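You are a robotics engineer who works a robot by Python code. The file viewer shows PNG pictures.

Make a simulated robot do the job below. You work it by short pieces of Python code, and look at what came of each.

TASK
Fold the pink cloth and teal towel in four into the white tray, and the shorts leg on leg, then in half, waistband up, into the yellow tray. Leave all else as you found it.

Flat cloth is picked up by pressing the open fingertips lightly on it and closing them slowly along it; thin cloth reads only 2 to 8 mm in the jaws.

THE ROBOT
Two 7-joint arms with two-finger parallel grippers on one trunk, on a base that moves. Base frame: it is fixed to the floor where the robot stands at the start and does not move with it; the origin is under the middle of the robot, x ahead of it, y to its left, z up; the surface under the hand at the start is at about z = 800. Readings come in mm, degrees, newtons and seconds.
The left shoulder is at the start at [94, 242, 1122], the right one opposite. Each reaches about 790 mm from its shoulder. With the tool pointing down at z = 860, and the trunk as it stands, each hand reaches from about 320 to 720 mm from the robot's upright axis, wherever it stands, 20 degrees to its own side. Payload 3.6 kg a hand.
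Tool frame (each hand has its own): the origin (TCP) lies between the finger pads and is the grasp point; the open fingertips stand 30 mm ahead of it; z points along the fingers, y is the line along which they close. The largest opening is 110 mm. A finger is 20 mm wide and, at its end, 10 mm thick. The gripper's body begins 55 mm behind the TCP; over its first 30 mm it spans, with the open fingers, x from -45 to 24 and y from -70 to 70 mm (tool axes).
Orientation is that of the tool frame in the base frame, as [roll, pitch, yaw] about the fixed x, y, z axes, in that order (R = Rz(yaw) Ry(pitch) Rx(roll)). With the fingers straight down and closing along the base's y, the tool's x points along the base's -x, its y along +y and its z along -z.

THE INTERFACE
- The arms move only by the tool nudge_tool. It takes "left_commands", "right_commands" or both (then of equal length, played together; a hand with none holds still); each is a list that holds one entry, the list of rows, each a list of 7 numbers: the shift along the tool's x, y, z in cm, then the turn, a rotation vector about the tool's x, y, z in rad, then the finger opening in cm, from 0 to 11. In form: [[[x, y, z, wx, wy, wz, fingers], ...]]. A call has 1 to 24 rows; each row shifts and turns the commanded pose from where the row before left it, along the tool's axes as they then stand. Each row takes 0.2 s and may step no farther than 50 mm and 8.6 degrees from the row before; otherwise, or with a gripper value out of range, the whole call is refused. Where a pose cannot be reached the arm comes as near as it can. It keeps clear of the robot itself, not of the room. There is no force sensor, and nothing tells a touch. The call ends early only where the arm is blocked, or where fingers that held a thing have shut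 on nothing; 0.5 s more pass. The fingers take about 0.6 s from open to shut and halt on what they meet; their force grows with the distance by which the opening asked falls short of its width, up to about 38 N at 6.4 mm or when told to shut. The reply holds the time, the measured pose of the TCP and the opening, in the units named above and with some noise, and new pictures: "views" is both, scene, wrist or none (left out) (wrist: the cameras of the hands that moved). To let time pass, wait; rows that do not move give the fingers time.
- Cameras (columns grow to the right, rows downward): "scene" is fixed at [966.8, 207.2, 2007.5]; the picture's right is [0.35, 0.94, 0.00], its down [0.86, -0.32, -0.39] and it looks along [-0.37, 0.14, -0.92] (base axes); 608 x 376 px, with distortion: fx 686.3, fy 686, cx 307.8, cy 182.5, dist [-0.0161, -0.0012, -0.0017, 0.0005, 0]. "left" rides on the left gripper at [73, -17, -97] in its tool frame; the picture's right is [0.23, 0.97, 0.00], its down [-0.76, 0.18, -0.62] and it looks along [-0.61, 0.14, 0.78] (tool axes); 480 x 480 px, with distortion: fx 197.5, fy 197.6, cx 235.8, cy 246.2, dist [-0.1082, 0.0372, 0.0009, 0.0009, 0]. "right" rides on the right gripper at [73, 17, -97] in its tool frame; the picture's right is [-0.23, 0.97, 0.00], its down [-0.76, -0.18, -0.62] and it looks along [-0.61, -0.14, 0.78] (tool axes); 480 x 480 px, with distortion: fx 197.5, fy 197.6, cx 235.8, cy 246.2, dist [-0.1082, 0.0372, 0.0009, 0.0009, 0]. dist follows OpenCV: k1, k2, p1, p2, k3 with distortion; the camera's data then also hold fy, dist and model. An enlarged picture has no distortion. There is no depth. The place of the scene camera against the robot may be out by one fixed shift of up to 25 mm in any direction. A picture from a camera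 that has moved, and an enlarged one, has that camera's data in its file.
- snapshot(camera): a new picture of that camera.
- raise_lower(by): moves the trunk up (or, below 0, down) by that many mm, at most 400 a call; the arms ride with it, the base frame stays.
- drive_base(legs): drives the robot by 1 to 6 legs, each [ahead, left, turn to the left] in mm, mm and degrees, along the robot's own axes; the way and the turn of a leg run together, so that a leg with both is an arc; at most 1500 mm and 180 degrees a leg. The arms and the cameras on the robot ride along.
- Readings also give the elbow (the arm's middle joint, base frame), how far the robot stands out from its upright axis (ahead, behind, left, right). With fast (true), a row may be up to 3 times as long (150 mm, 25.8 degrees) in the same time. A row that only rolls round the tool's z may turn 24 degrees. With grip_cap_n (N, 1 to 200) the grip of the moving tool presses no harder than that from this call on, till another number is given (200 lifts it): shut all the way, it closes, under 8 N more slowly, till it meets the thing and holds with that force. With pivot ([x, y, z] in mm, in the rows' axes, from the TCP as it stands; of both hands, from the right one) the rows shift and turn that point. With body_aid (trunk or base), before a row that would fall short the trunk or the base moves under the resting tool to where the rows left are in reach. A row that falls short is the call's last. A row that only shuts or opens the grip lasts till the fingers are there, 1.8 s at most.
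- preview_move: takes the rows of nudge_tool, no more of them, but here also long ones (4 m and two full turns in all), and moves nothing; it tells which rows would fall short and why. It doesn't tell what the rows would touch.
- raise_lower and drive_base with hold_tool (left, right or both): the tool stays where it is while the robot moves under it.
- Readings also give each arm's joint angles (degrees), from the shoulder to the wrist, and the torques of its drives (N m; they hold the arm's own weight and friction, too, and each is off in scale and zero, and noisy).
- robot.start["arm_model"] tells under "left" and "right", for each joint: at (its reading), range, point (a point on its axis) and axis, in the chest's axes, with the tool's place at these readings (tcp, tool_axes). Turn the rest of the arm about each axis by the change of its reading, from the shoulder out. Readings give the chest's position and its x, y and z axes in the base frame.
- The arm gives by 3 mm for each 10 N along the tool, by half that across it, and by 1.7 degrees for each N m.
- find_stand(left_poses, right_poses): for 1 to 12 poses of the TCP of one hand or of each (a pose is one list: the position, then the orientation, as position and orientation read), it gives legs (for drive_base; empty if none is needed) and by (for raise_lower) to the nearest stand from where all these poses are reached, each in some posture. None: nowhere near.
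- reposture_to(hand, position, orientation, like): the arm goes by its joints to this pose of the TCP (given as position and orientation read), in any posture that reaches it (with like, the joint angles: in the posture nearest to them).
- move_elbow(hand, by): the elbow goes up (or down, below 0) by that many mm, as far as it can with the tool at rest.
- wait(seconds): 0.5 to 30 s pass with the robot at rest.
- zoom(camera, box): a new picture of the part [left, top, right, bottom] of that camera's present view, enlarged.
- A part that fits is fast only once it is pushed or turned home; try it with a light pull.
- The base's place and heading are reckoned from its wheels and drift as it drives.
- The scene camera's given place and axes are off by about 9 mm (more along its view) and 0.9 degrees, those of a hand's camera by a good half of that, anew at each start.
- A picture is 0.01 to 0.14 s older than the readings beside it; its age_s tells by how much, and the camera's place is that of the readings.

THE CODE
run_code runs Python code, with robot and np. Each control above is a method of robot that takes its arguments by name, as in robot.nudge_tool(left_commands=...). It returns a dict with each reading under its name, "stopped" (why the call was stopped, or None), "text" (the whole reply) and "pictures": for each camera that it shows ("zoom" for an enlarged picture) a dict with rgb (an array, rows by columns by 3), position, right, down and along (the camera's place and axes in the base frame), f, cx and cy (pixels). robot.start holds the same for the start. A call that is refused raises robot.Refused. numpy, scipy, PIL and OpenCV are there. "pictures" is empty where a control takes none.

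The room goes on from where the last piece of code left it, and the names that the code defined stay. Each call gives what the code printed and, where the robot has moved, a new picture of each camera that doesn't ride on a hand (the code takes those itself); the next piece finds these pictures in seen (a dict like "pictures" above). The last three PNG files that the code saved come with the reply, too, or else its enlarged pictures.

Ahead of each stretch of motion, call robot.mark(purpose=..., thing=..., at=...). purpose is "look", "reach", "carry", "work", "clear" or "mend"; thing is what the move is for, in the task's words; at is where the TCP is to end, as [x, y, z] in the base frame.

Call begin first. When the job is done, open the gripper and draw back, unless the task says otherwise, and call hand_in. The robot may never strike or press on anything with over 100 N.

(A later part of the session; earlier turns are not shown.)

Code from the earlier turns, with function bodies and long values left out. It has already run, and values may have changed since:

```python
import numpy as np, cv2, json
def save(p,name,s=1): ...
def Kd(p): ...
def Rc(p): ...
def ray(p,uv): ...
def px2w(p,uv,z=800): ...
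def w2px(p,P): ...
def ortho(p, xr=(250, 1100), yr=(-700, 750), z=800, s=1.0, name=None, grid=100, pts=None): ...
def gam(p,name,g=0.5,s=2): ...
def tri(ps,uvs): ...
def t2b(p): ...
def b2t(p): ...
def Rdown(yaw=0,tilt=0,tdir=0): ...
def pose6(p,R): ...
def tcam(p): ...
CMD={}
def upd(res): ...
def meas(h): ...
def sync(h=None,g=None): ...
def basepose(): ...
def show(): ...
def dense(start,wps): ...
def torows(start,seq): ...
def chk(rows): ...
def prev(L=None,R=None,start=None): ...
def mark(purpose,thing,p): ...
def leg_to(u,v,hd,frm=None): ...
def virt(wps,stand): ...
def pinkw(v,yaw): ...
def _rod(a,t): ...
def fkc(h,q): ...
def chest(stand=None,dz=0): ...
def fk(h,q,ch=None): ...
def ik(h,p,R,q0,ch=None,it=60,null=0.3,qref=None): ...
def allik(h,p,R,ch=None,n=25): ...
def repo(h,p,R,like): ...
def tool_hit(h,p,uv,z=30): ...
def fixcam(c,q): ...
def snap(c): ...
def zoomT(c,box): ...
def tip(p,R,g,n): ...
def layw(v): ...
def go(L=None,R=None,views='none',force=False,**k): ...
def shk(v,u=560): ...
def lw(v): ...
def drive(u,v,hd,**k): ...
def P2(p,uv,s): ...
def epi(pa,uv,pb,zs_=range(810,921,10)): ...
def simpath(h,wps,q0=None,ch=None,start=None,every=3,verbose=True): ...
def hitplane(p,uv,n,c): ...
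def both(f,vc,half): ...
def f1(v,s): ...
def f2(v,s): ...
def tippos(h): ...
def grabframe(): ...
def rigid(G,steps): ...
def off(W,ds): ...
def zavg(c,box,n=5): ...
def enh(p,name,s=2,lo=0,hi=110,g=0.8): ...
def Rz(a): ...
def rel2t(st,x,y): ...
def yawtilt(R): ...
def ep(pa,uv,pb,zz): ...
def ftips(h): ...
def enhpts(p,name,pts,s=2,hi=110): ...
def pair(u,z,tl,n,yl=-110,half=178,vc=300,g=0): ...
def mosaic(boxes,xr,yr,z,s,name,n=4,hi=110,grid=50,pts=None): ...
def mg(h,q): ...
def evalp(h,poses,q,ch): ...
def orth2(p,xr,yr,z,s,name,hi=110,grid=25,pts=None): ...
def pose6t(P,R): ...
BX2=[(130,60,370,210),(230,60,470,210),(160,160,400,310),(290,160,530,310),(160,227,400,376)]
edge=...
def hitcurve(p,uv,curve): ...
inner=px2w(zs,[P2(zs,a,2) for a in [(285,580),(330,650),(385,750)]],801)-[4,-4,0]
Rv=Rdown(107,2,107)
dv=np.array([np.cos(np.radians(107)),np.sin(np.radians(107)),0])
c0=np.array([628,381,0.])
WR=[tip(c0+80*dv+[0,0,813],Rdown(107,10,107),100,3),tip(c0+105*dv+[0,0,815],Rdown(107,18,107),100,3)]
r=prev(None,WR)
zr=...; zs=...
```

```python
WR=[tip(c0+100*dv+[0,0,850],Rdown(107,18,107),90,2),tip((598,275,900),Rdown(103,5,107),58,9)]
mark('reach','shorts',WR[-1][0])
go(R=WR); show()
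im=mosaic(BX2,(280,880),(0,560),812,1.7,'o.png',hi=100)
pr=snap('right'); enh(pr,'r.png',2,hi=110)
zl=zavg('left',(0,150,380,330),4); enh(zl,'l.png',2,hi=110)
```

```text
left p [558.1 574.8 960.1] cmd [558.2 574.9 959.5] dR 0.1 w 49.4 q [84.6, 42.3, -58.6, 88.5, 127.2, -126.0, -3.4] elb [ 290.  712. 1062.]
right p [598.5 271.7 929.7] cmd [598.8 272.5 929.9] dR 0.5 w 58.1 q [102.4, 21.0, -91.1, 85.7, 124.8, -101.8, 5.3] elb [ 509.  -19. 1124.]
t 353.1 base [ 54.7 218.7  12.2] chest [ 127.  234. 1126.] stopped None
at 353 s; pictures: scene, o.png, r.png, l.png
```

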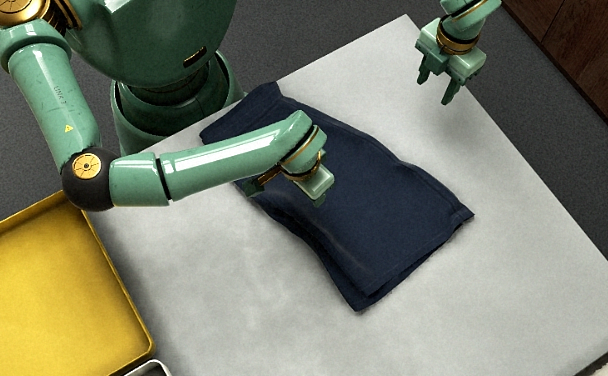

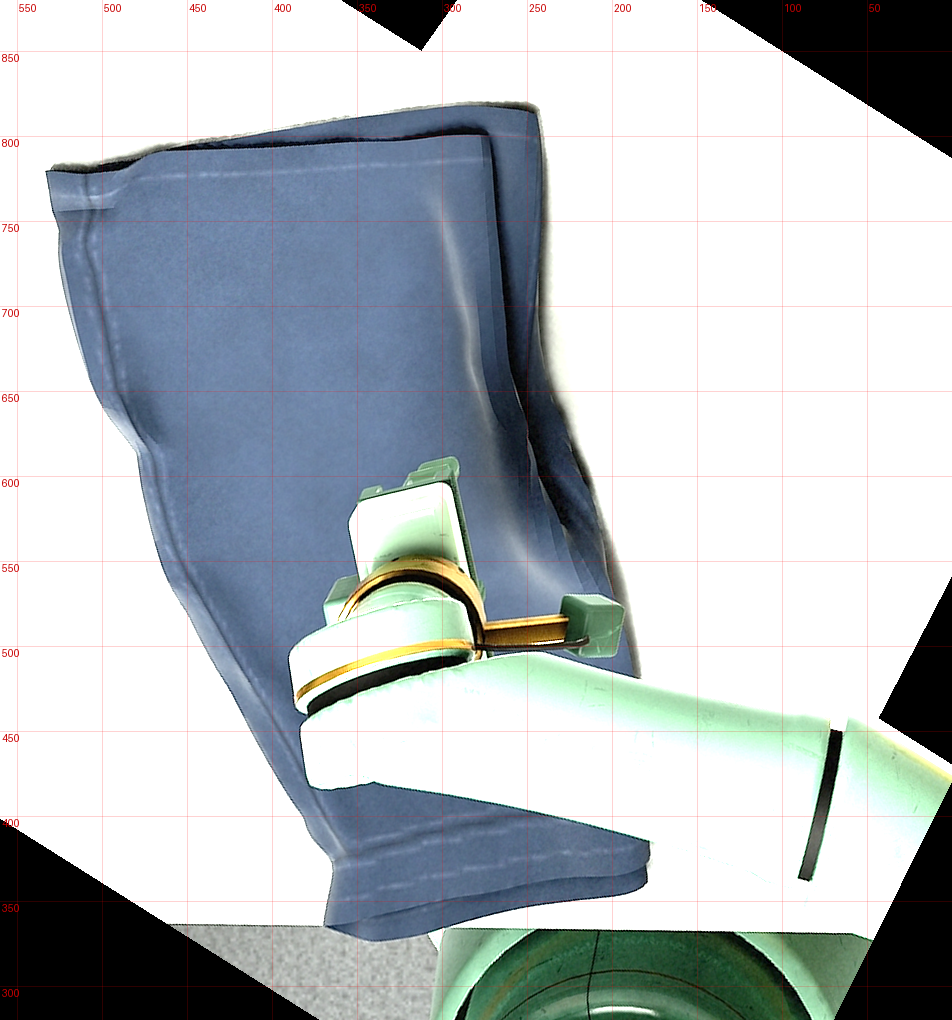

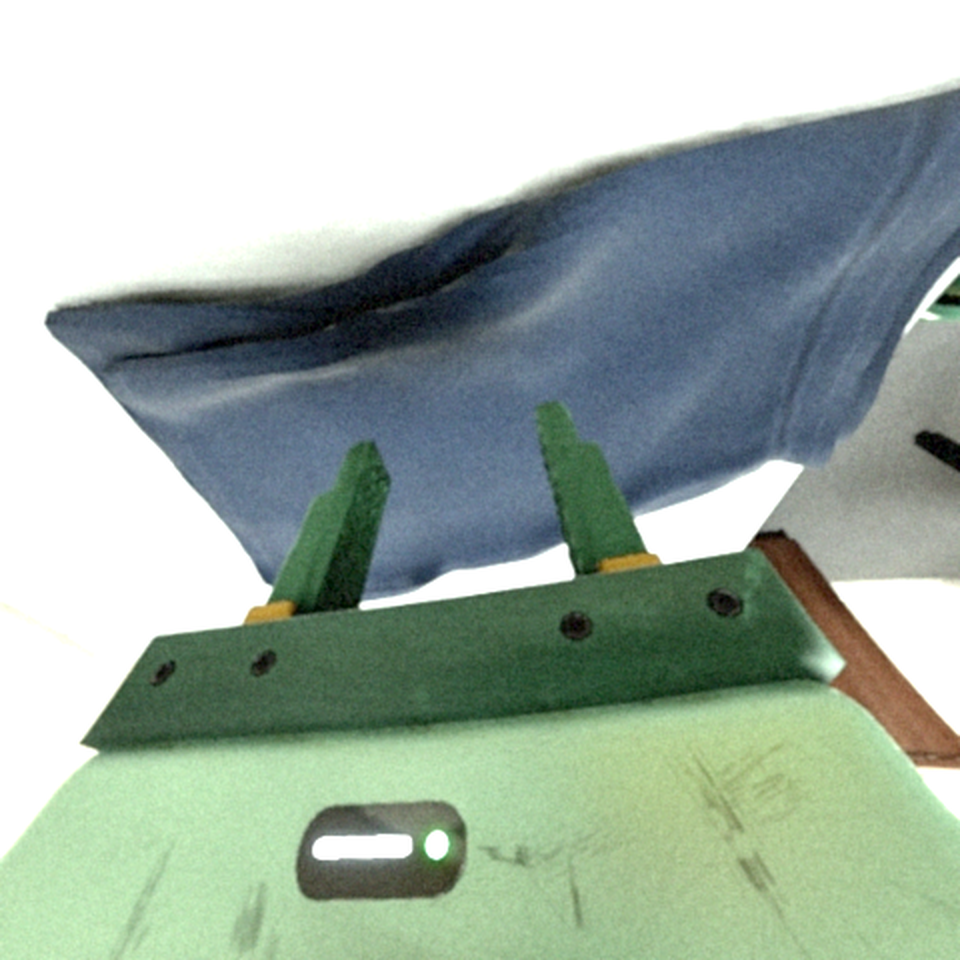

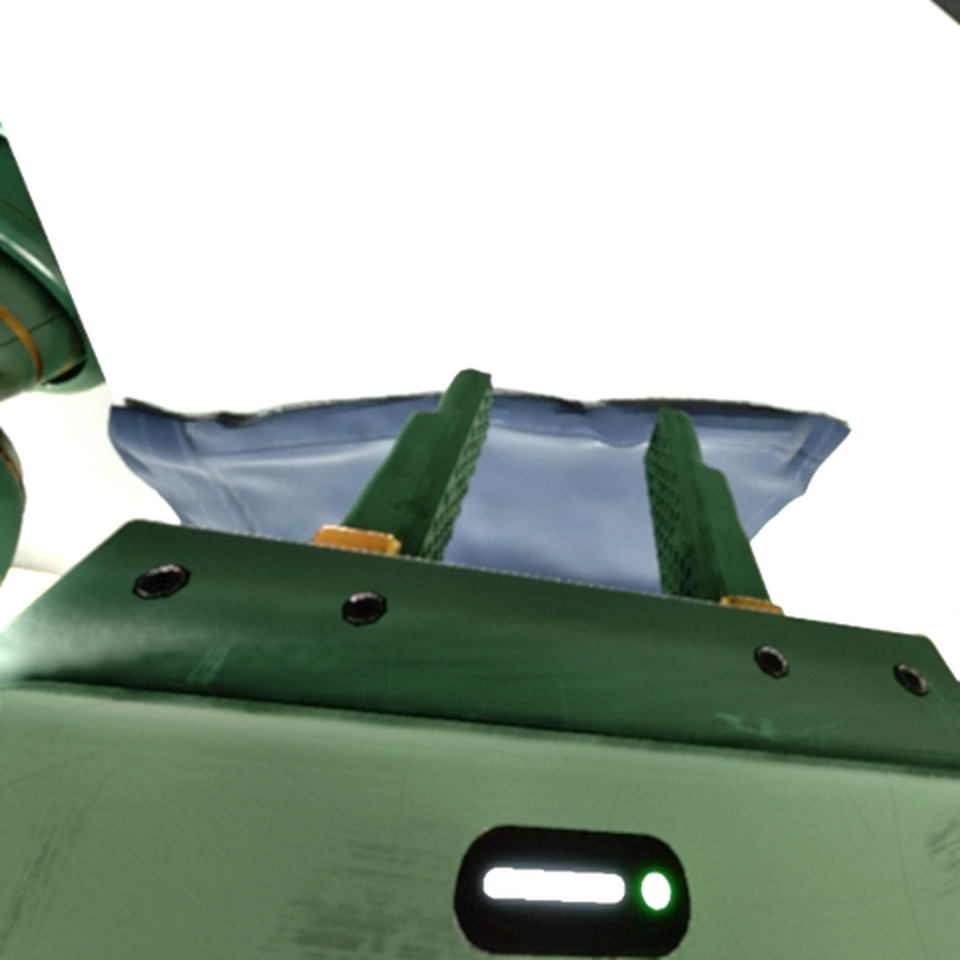

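```python
AZ=8.5; a_=np.array([np.cos(np.radians(AZ)),np.sin(np.radians(AZ)),0]); b_=np.array([-a_[1],a_[0],0])
ab=lambda P:np.c_[np.atleast_2d(P)@a_,np.atleast_2d(P)@b_].round().tolist()
print('hem',ab(px2w(pr,[P2(pr,q,2) for q in [(47,320),(100,375),(180,465),(265,578)]],804)))
print('waist',ab(px2w(pr,[P2(pr,q,2) for q in [(950,268),(905,335),(872,400),(835,455)]],806)))
print('left cam',ab(px2w(zl,[P2(zl,q,2) for q in [(110,405),(108,440),(150,490),(850,430),(808,485),(760,530)]],806)))
def PP(a,b,z): return a*a_+b*b_+np.array([0,0,z])
RLp=Rdown(-90+AZ,6,-90+AZ); RRp=Rdown(90+AZ,6,90+AZ)
am=611
WL=[tip(PP(am,400,880),Rdown(-90+AZ,8,-90+AZ),66,5),tip(PP(am,329,838),RLp,66,4)]
WR=[tip(PP(am,186,872),RRp,66,5),tip(PP(am,186,840),RRp,66,4)]
r=prev(WL,WR)
```

```text
hem [[849.0, 133.0], [847.0, 165.0], [844.0, 236.0], [853.0, 375.0]]
waist [[380.0, 184.0], [378.0, 217.0], [372.0, 261.0], [373.0, 307.0]]
left cam [[370.0, 302.0], [354.0, 266.0], [360.0, 214.0], [831.0, 426.0], [837.0, 372.0], [833.0, 313.0]]
left (9, np.float64(21.5), np.float64(0.9))
right (9, np.float64(8.9), np.float64(0.9))
every row is in reach
at 353 s; pictures: scene
```

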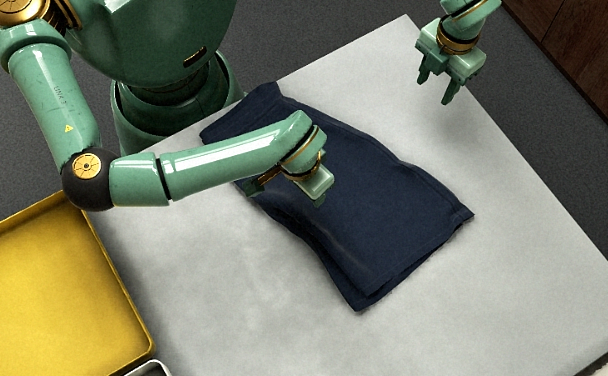

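```python
mark('reach','shorts',WL[-1][0])
go(L=WL,R=WR); show()
zs=zavg('scene',(260,100,440,260),5); enhpts(zs,'z.png',np.r_[ftips('left'),ftips('right')],hi=140)
pl=snap('left'); pr=snap('right'); enh(pl,'l.png',2); enh(pr,'r.png',2)
```

```text
left p [554.9 418.6 868.2] cmd [555.2 418.8 867.8] dR 0.2 w 66.1 q [77.6, 24.1, -67.1, 91.1, 111.6, -119.4, 7.9] elb [ 342.  632. 1009.]
right p [577.2 270.6 870.3] cmd [577.3 271.2 869.8] dR 0.1 w 67.3 q [96.3, 22.6, -93.3, 91.2, 114.7, -94.3, 10.7] elb [ 507.  -28. 1090.]
t 355.4 base [ 54.7 218.7  12.2] chest [ 127.  234. 1125.] stopped None
at 355 s; pictures: scene, z.png, l.png, r.png
```

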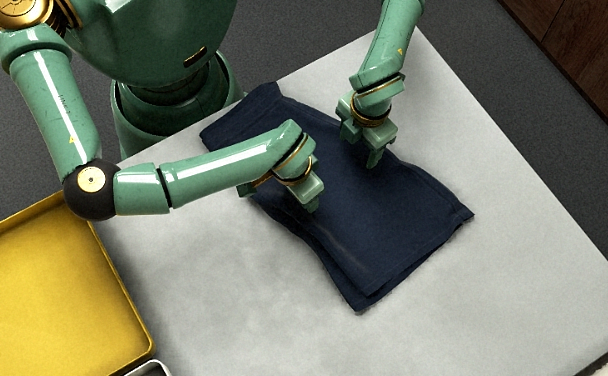

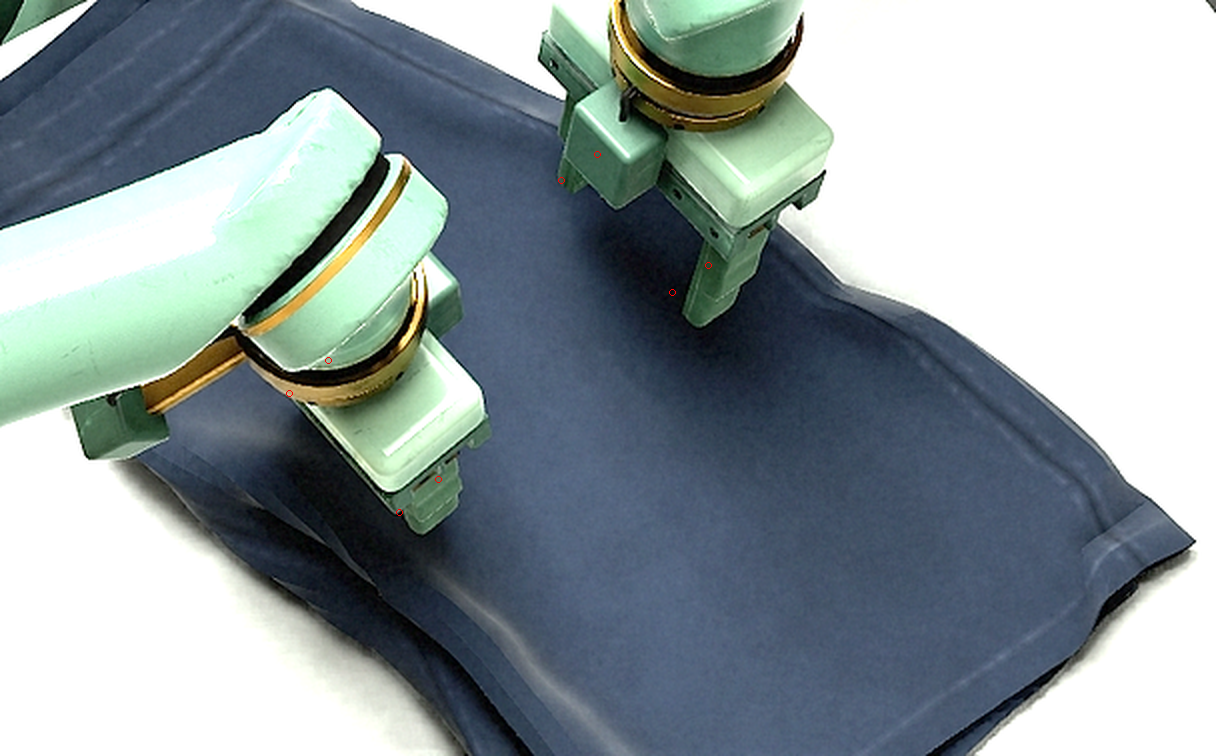

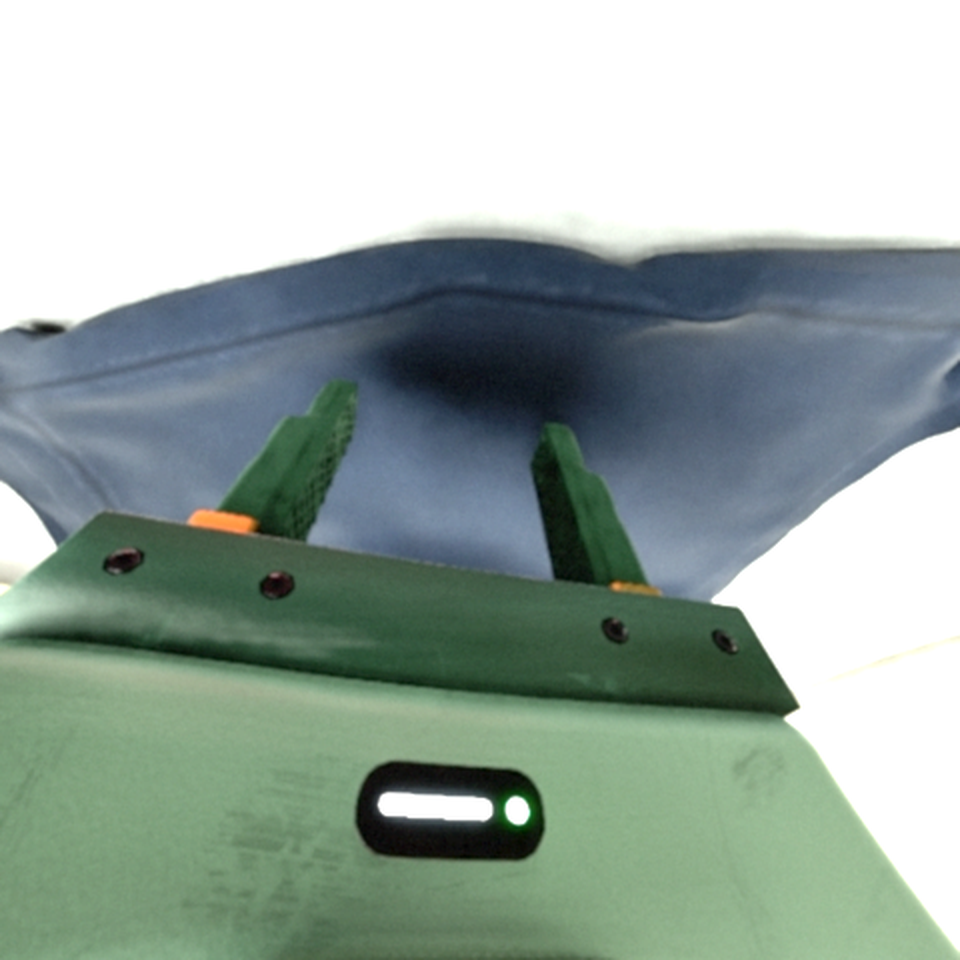

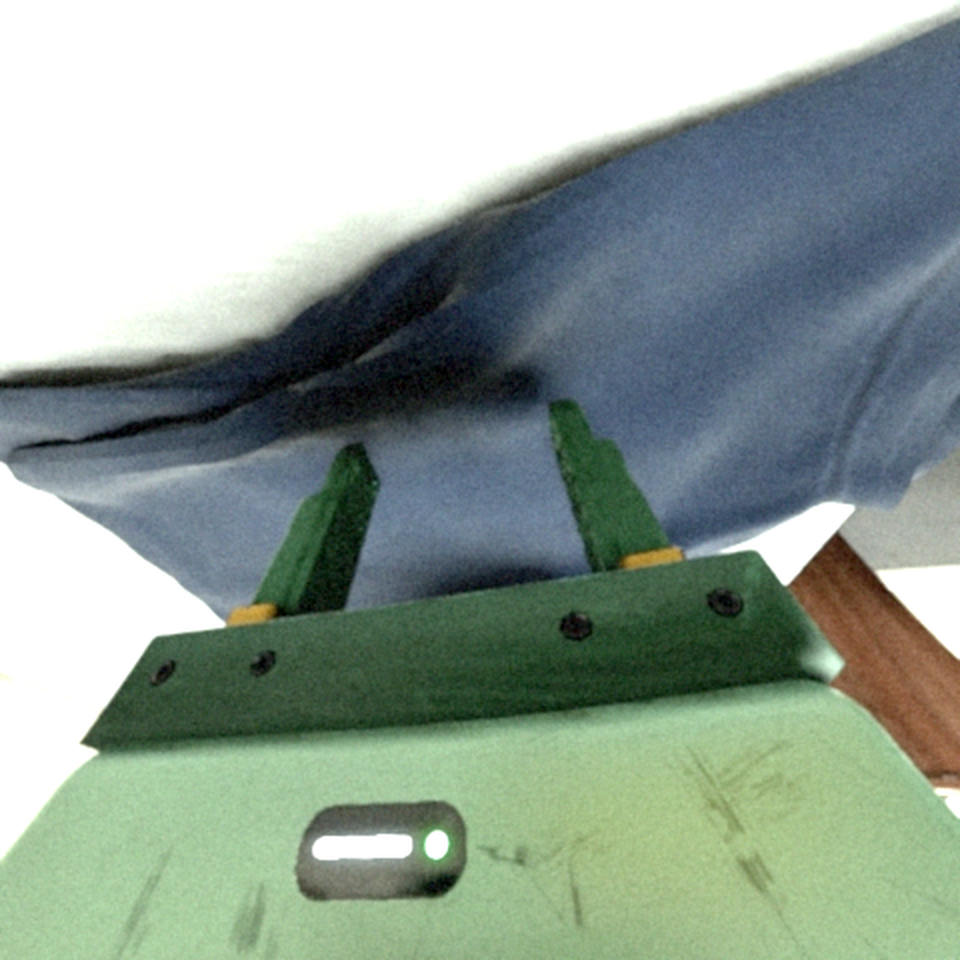

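```python
aL,bL,aR,bR=607,323,611,187
zL,zR=802.0,803.0
mark('reach','shorts',PP(aL,bL,830))
go(L=[tip(PP(aL,bL,zL),RLp,66,4)],R=[tip(PP(aR,bR,zR),RRp,66,4)])
for it in range(3):
    dL=(meas('left')[0]-CMD['left'][0]); dR=(meas('right')[0]-CMD['right'][0]); print(zL,zR,meas('left')[0].round(1),dL.round(1),meas('right')[0].round(1),dR.round(1))
    if dL[2]>2.8 and dR[2]>2.8: break
    if dL[2]<=2.8: zL-=min(3,3.5-dL[2])
    if dR[2]<=2.8: zR-=min(3,3.5-dR[2])
    go(L=[tip(PP(aL,bL,zL),RLp,66,1)],R=[tip(PP(aR,bR,zR),RRp,66,1)])
pl=snap('left'); pr=snap('right'); enh(pl,'l.png',2); enh(pr,'r.png',2)
```

```text
802.0 803.0 [552.3 411.9 833.2] [ 0.2 -0.4  1.4] [577.3 271.9 835.2] [ 0.2 -0.3  2.4]
799.8643431389519 801.8643431389519 [552.4 411.5 832.7] [ 0.3 -0.7  3. ] [576.9 271.7 834.9] [-0.2 -0.5  3.2]
at 357 s; pictures: scene, l.png, r.png
```

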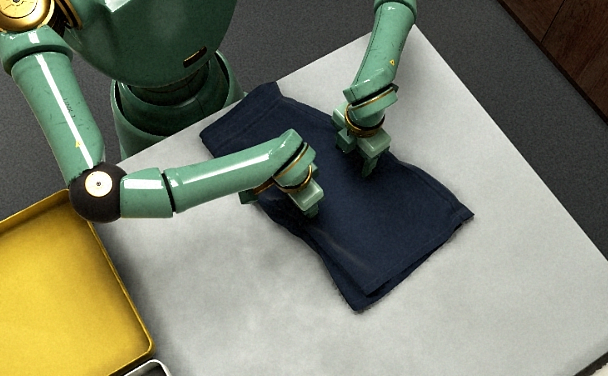

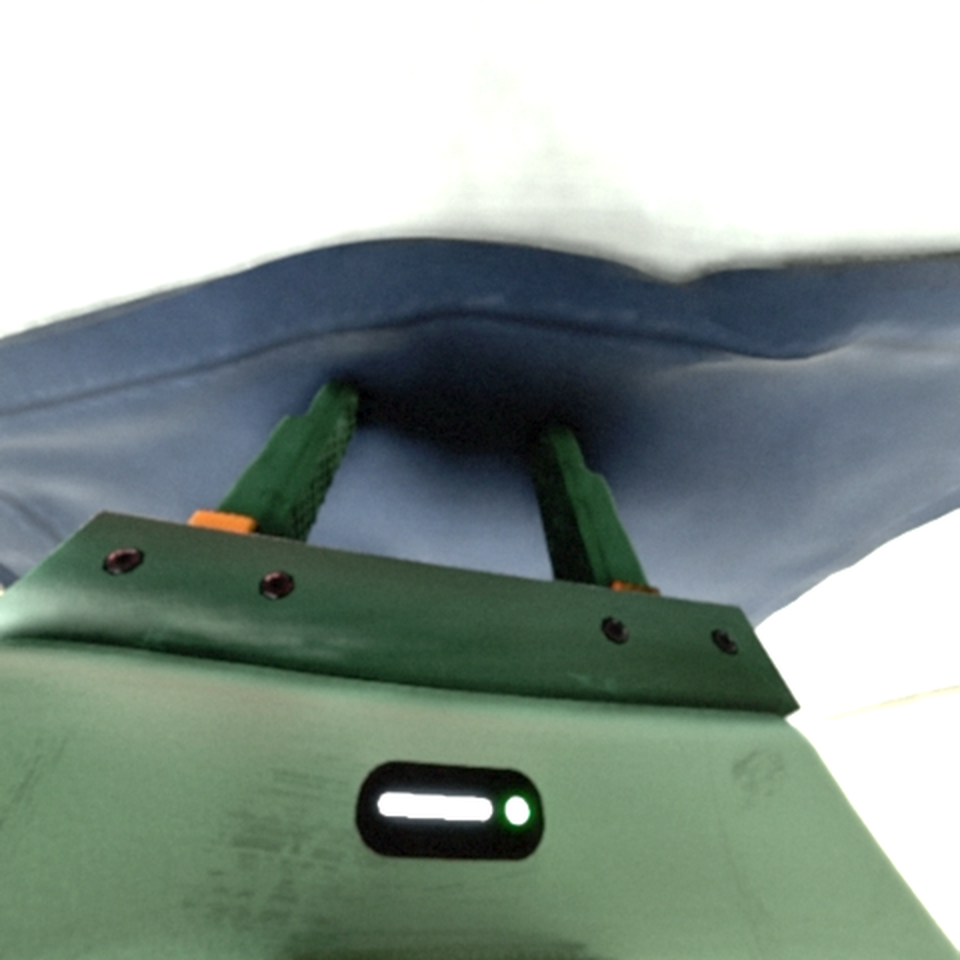

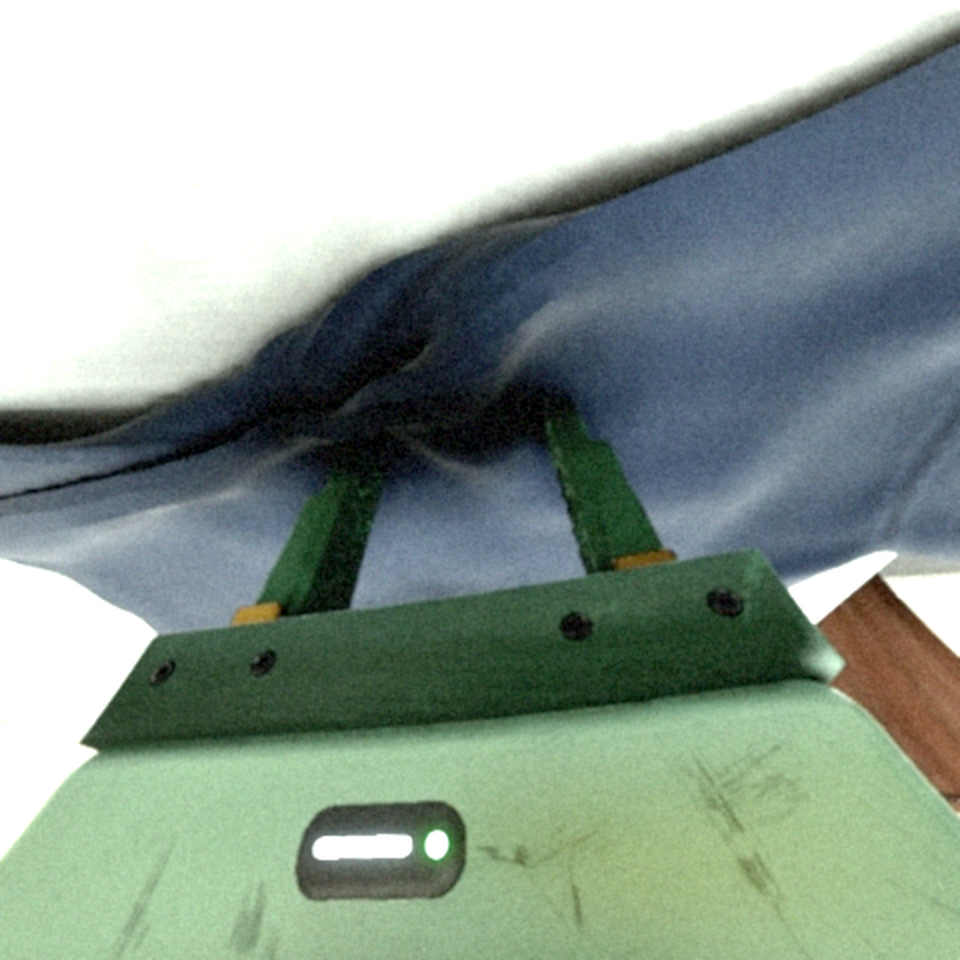

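```python
go(L=[tip(PP(aL,bL,zL),RLp,0,8)],R=[tip(PP(aR,bR,zR),RRp,0,8)]); show()
im=mosaic(BX2,(280,880),(0,560),812,1.7,'o.png',hi=100,pts=[tippos('left'),tippos('right')])
pl=snap('left'); pr=snap('right'); enh(pl,'l.png',2); enh(pr,'r.png',2)
```

```text
left p [552.1 411.3 832.5] cmd [552.1 412.3 829.7] dR 0.3 w 3.4 q [73.2, 22.9, -67.4, 90.0, 104.9, -115.6, 4.7] elb [335. 624. 988.]
right p [576.9 272.5 834.9] cmd [577.1 272.2 831.7] dR 0.3 w 8.7 q [92.0, 21.7, -93.8, 88.9, 110.0, -91.3, 8.4] elb [ 503.  -24. 1067.]
t 361.1 base [ 54.7 218.7  12.2] chest [ 126.  234. 1125.] stopped None
at 361 s; pictures: scene, o.png, l.png, r.png
```

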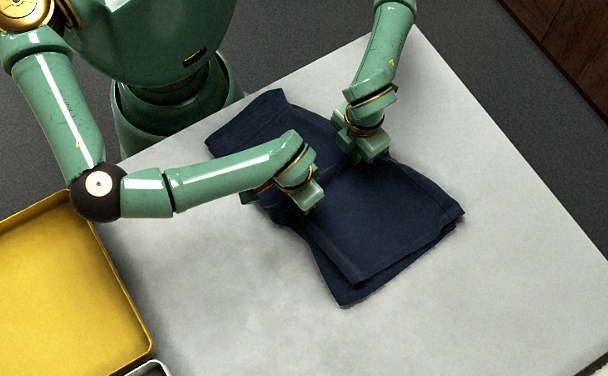

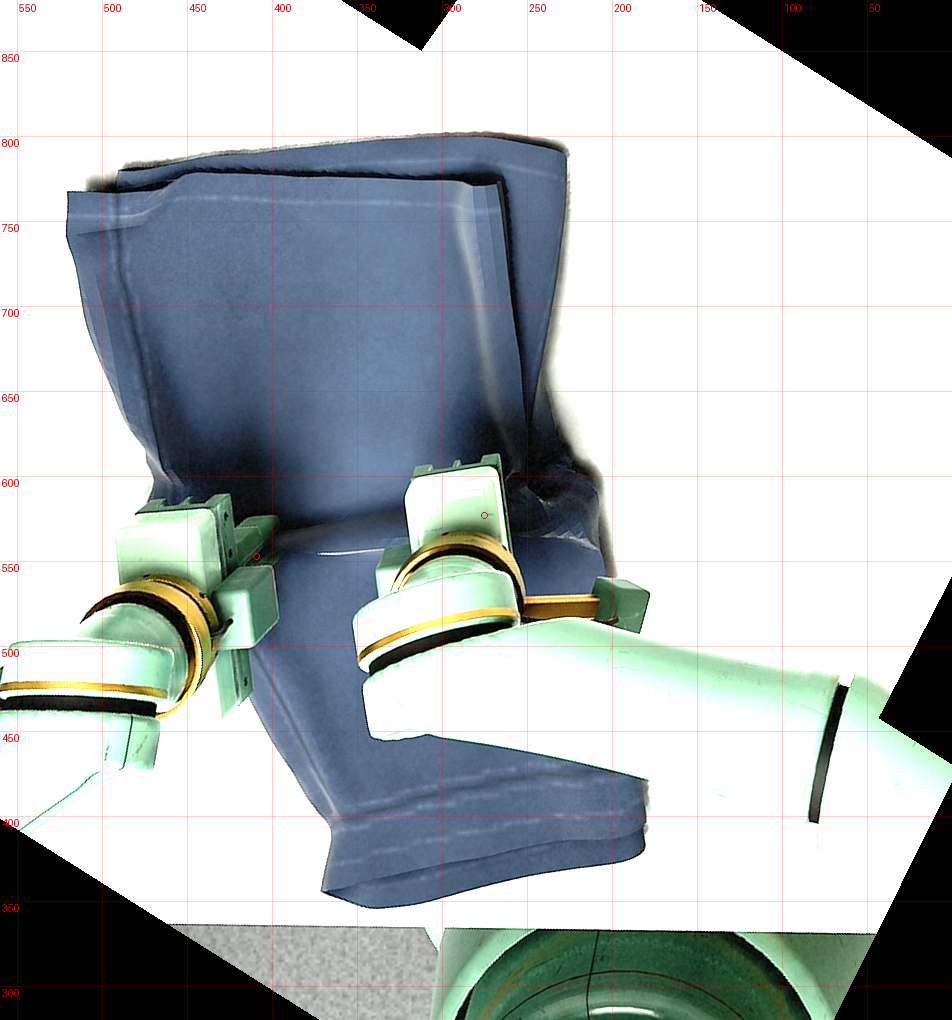

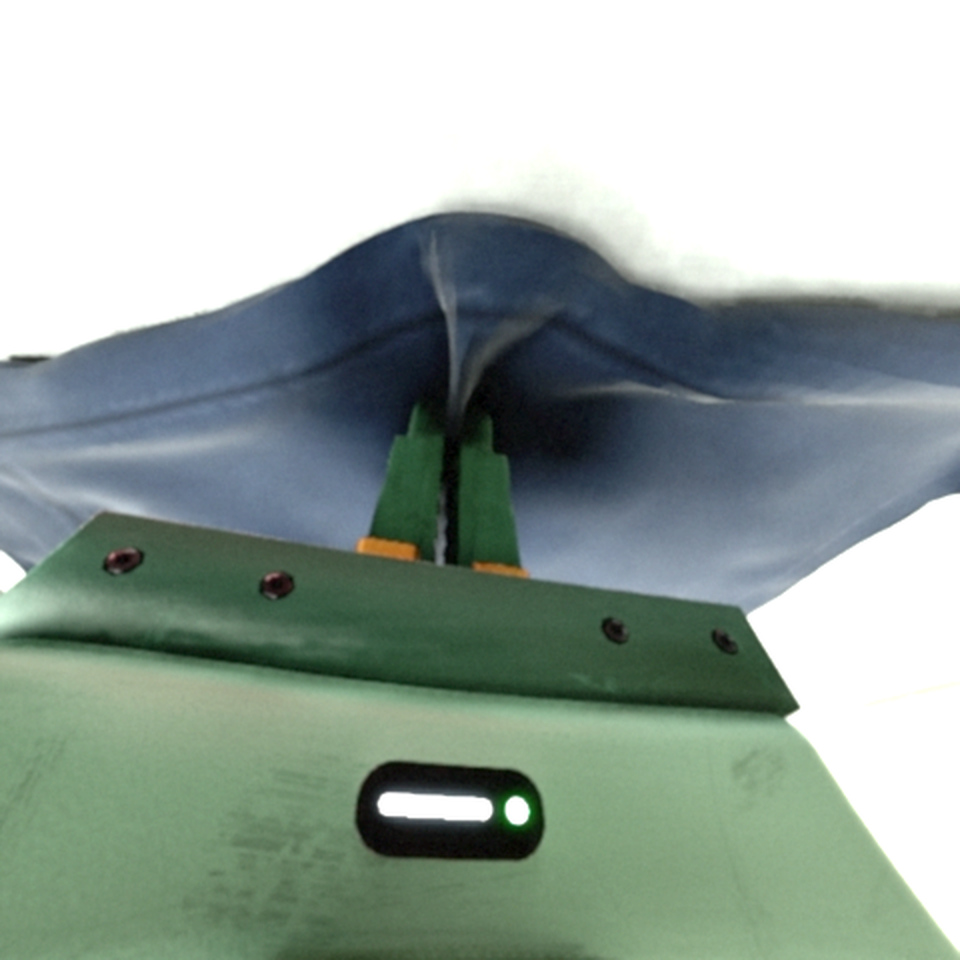

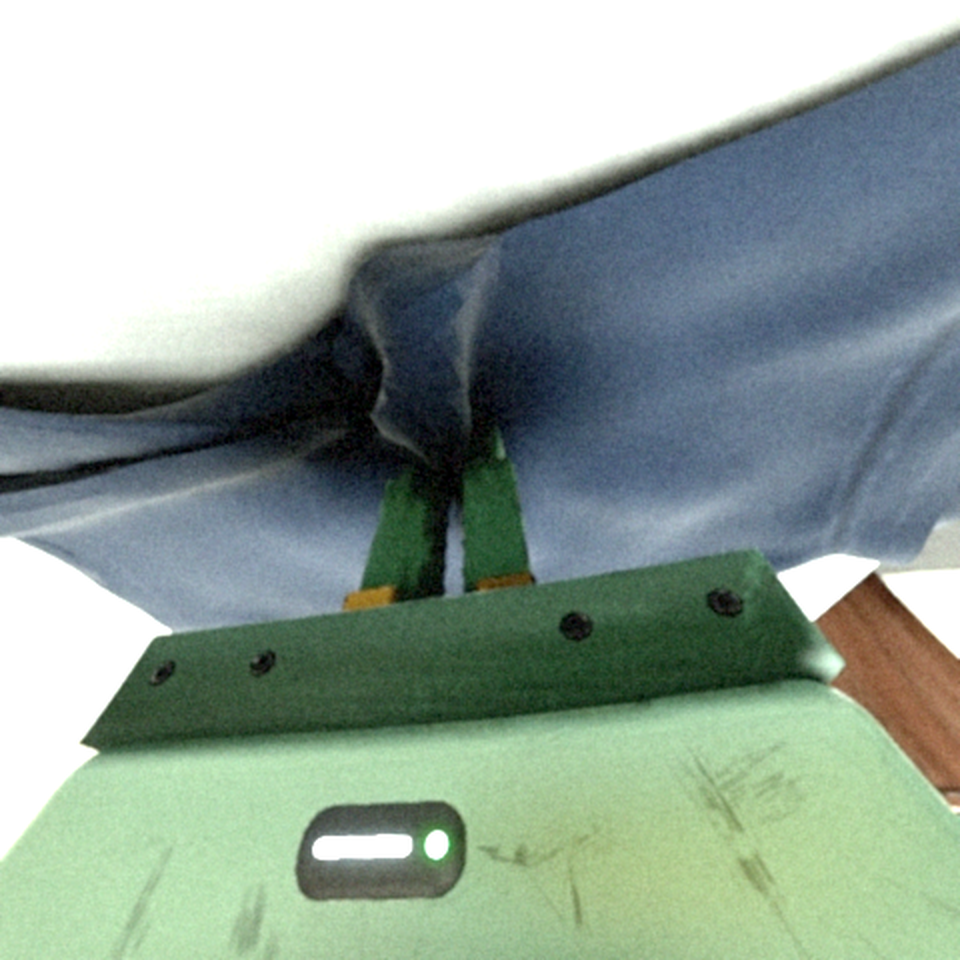

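```python
zl=zavg('left',(110,70,370,300),8); enh(zl,'l.png',2,hi=100)
zr=zavg('right',(120,90,320,290),8); enh(zr,'r.png',2,hi=90)
zs=zavg('scene',(260,130,410,250),8); enh(zs,'z.png',2,hi=80)
```

```text
at 361 s; pictures: l.png, r.png, z.png
```

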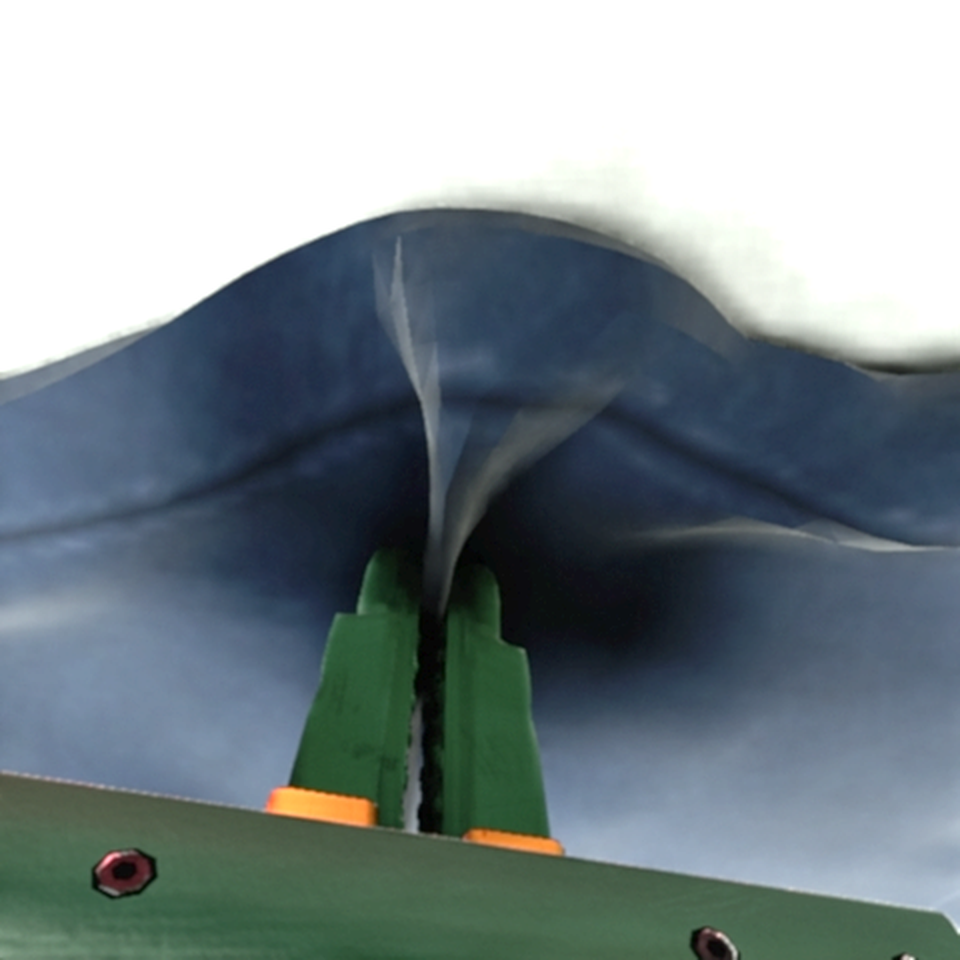

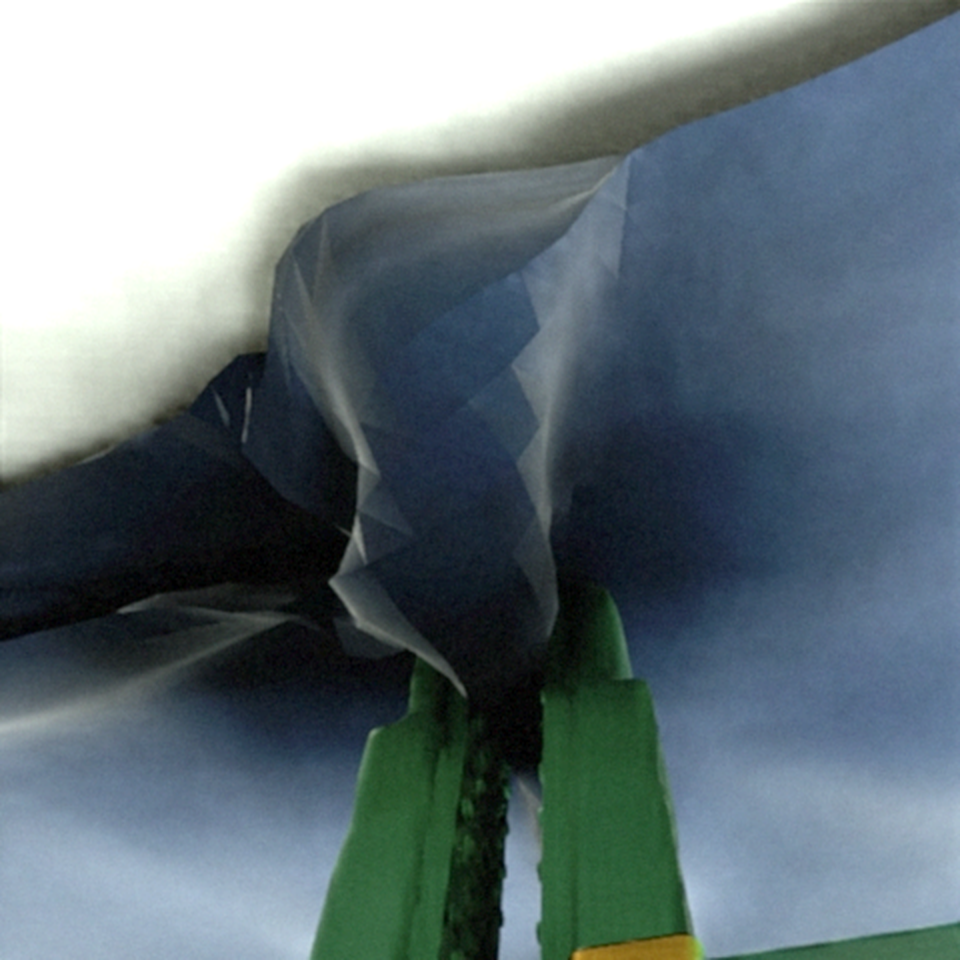

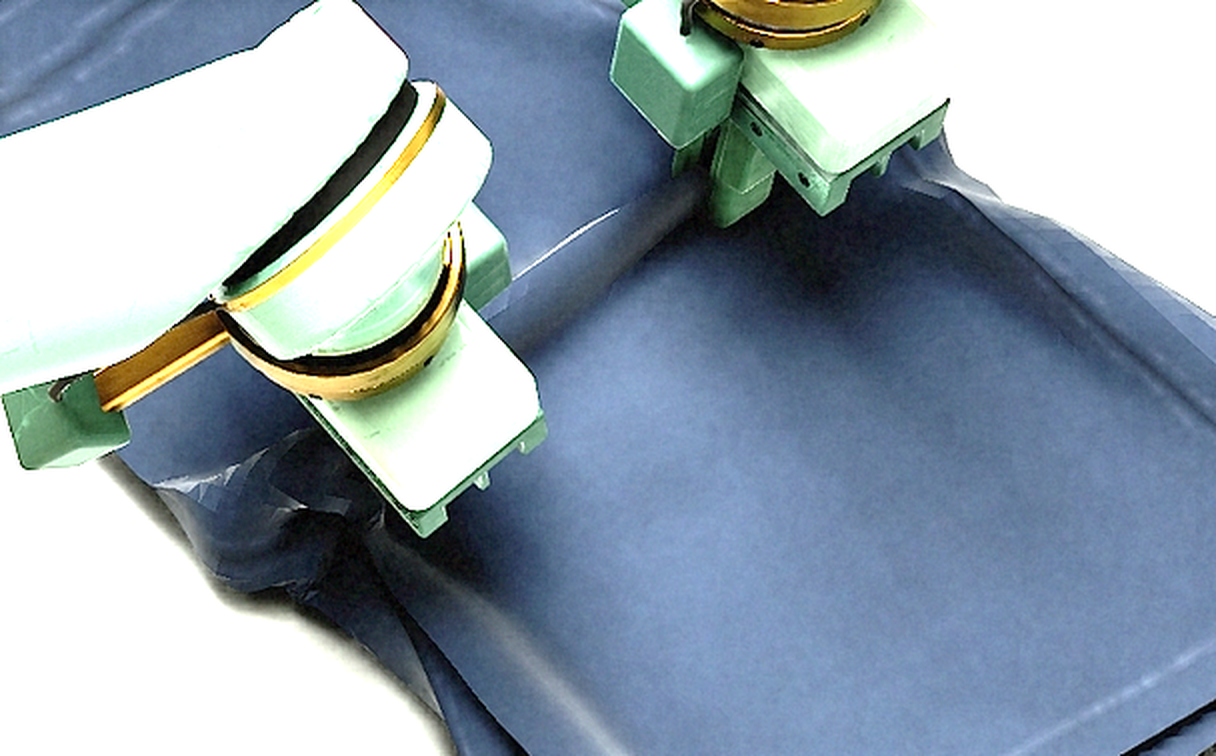

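```python
aL,bL=607,316
mark('mend','shorts',PP(aL,bL,827))
go(L=[tip(PP(aL,323,808),RLp,3,1),tip(PP(aL,321,816),RLp,50,2),tip(PP(aL,bL,818),RLp,84,2),tip(PP(aL,bL,795.5),RLp,84,3)])
print((meas('left')[0]-CMD['left'][0]).round(1),meas('left')[0].round(1))
zl=zavg('left',(60,50,420,330),5); enh(zl,'l.png',2,hi=100)
im=mosaic(BX2,(280,880),(0,560),812,1.7,'o.png',hi=100,pts=[tippos('left'),tippos('right')])
```

```text
[-0.4 -0.9  7. ] [552.8 404.4 832.3]
at 363 s; pictures: scene, l.png, o.png
```

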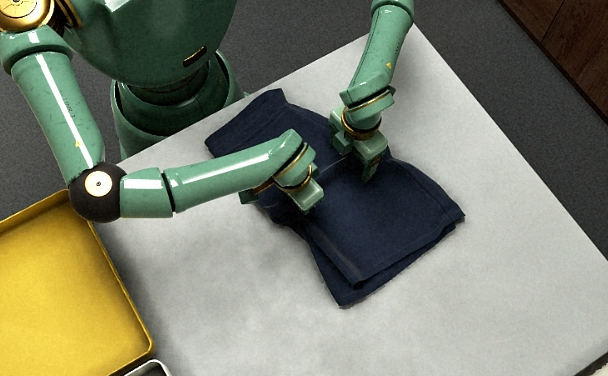

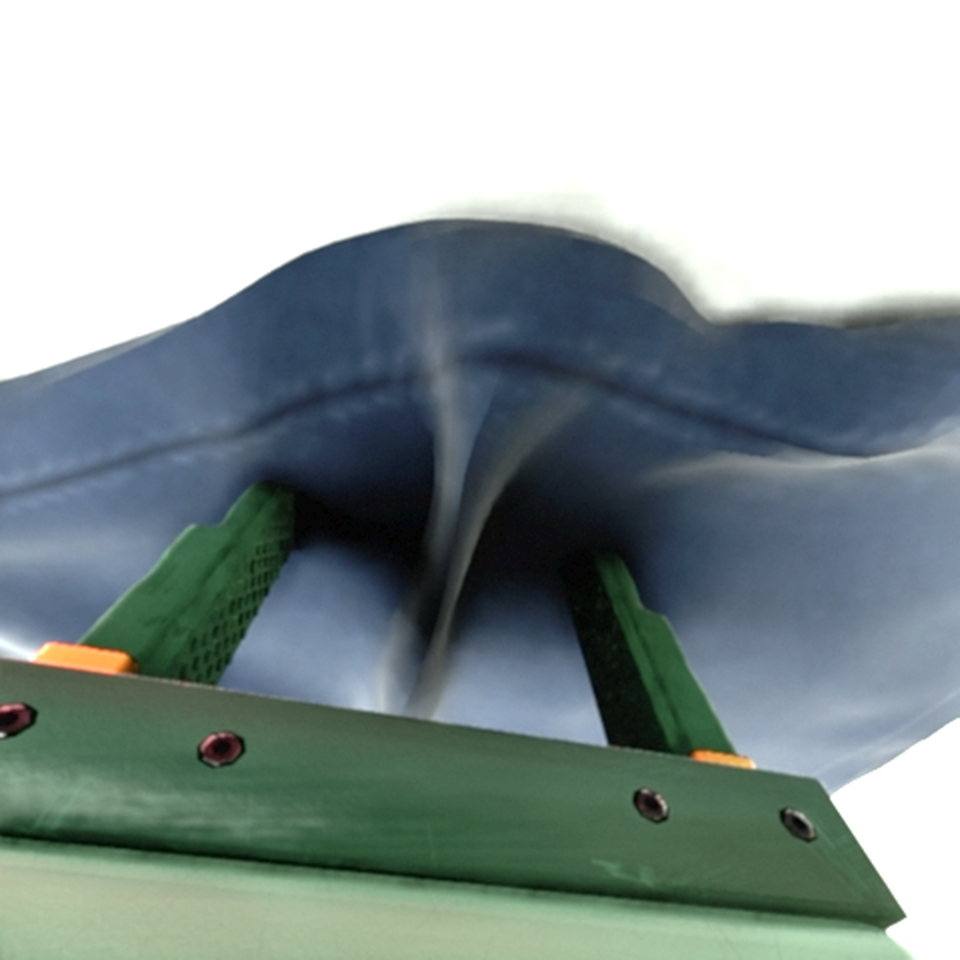

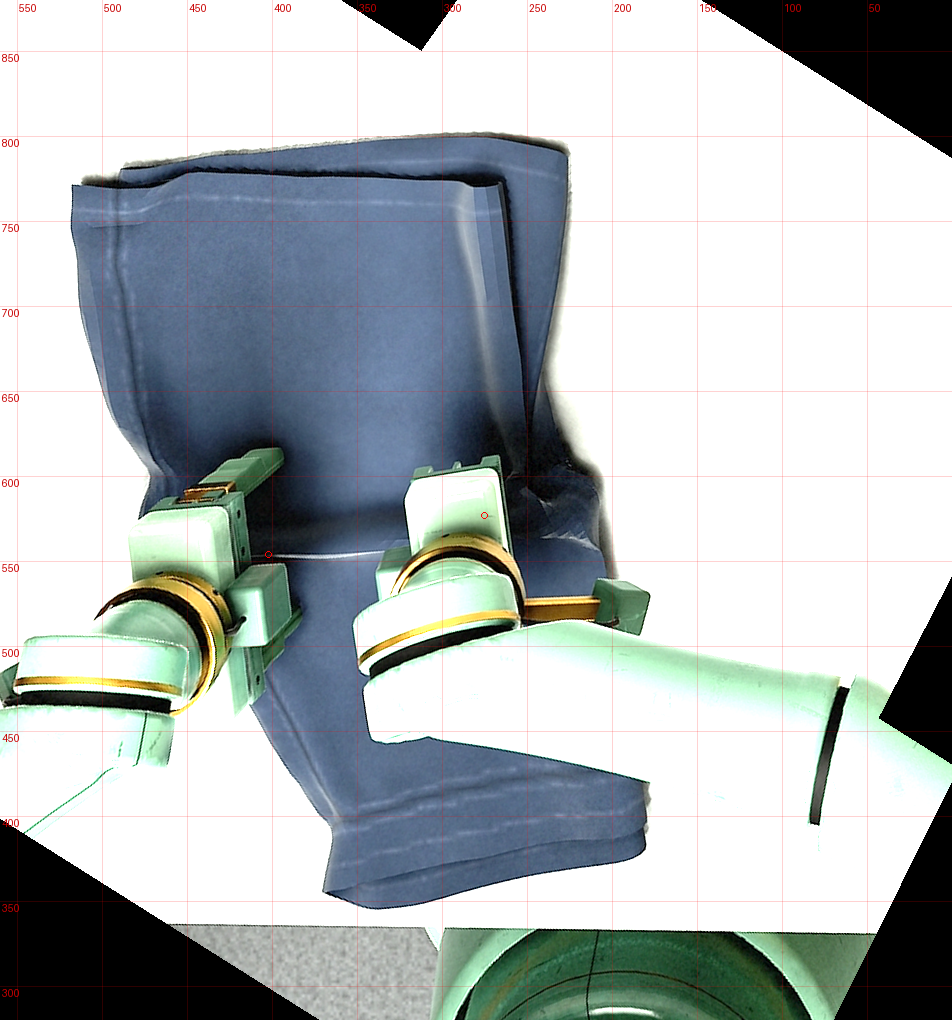

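```python
go(L=[tip(PP(aL,bL,795.5),RLp,0,9)]); show()
zl=zavg('left',(60,50,420,330),5); enh(zl,'l.png',2,hi=100)
im=mosaic(BX2,(280,880),(0,560),812,1.7,'o.png',hi=100,pts=[tippos('left'),tippos('right')])
```

```text
left p [553.8 403.3 832.8] cmd [553.2 405.4 825.3] dR 0.6 w 7.6 q [72.8, 21.6, -66.8, 89.4, 104.2, -116.3, 5.2] elb [338. 617. 985.]
right p [576.4 272.5 835. ] cmd [577.1 272.2 831.7] dR 0.4 w 8.4 q [91.9, 21.8, -93.8, 89.2, 109.6, -91.1, 8.5] elb [ 504.  -25. 1066.]
t 367.1 base [ 54.7 218.7  12.2] chest [ 126.  233. 1125.] stopped None
at 367 s; pictures: scene, l.png, o.png
```

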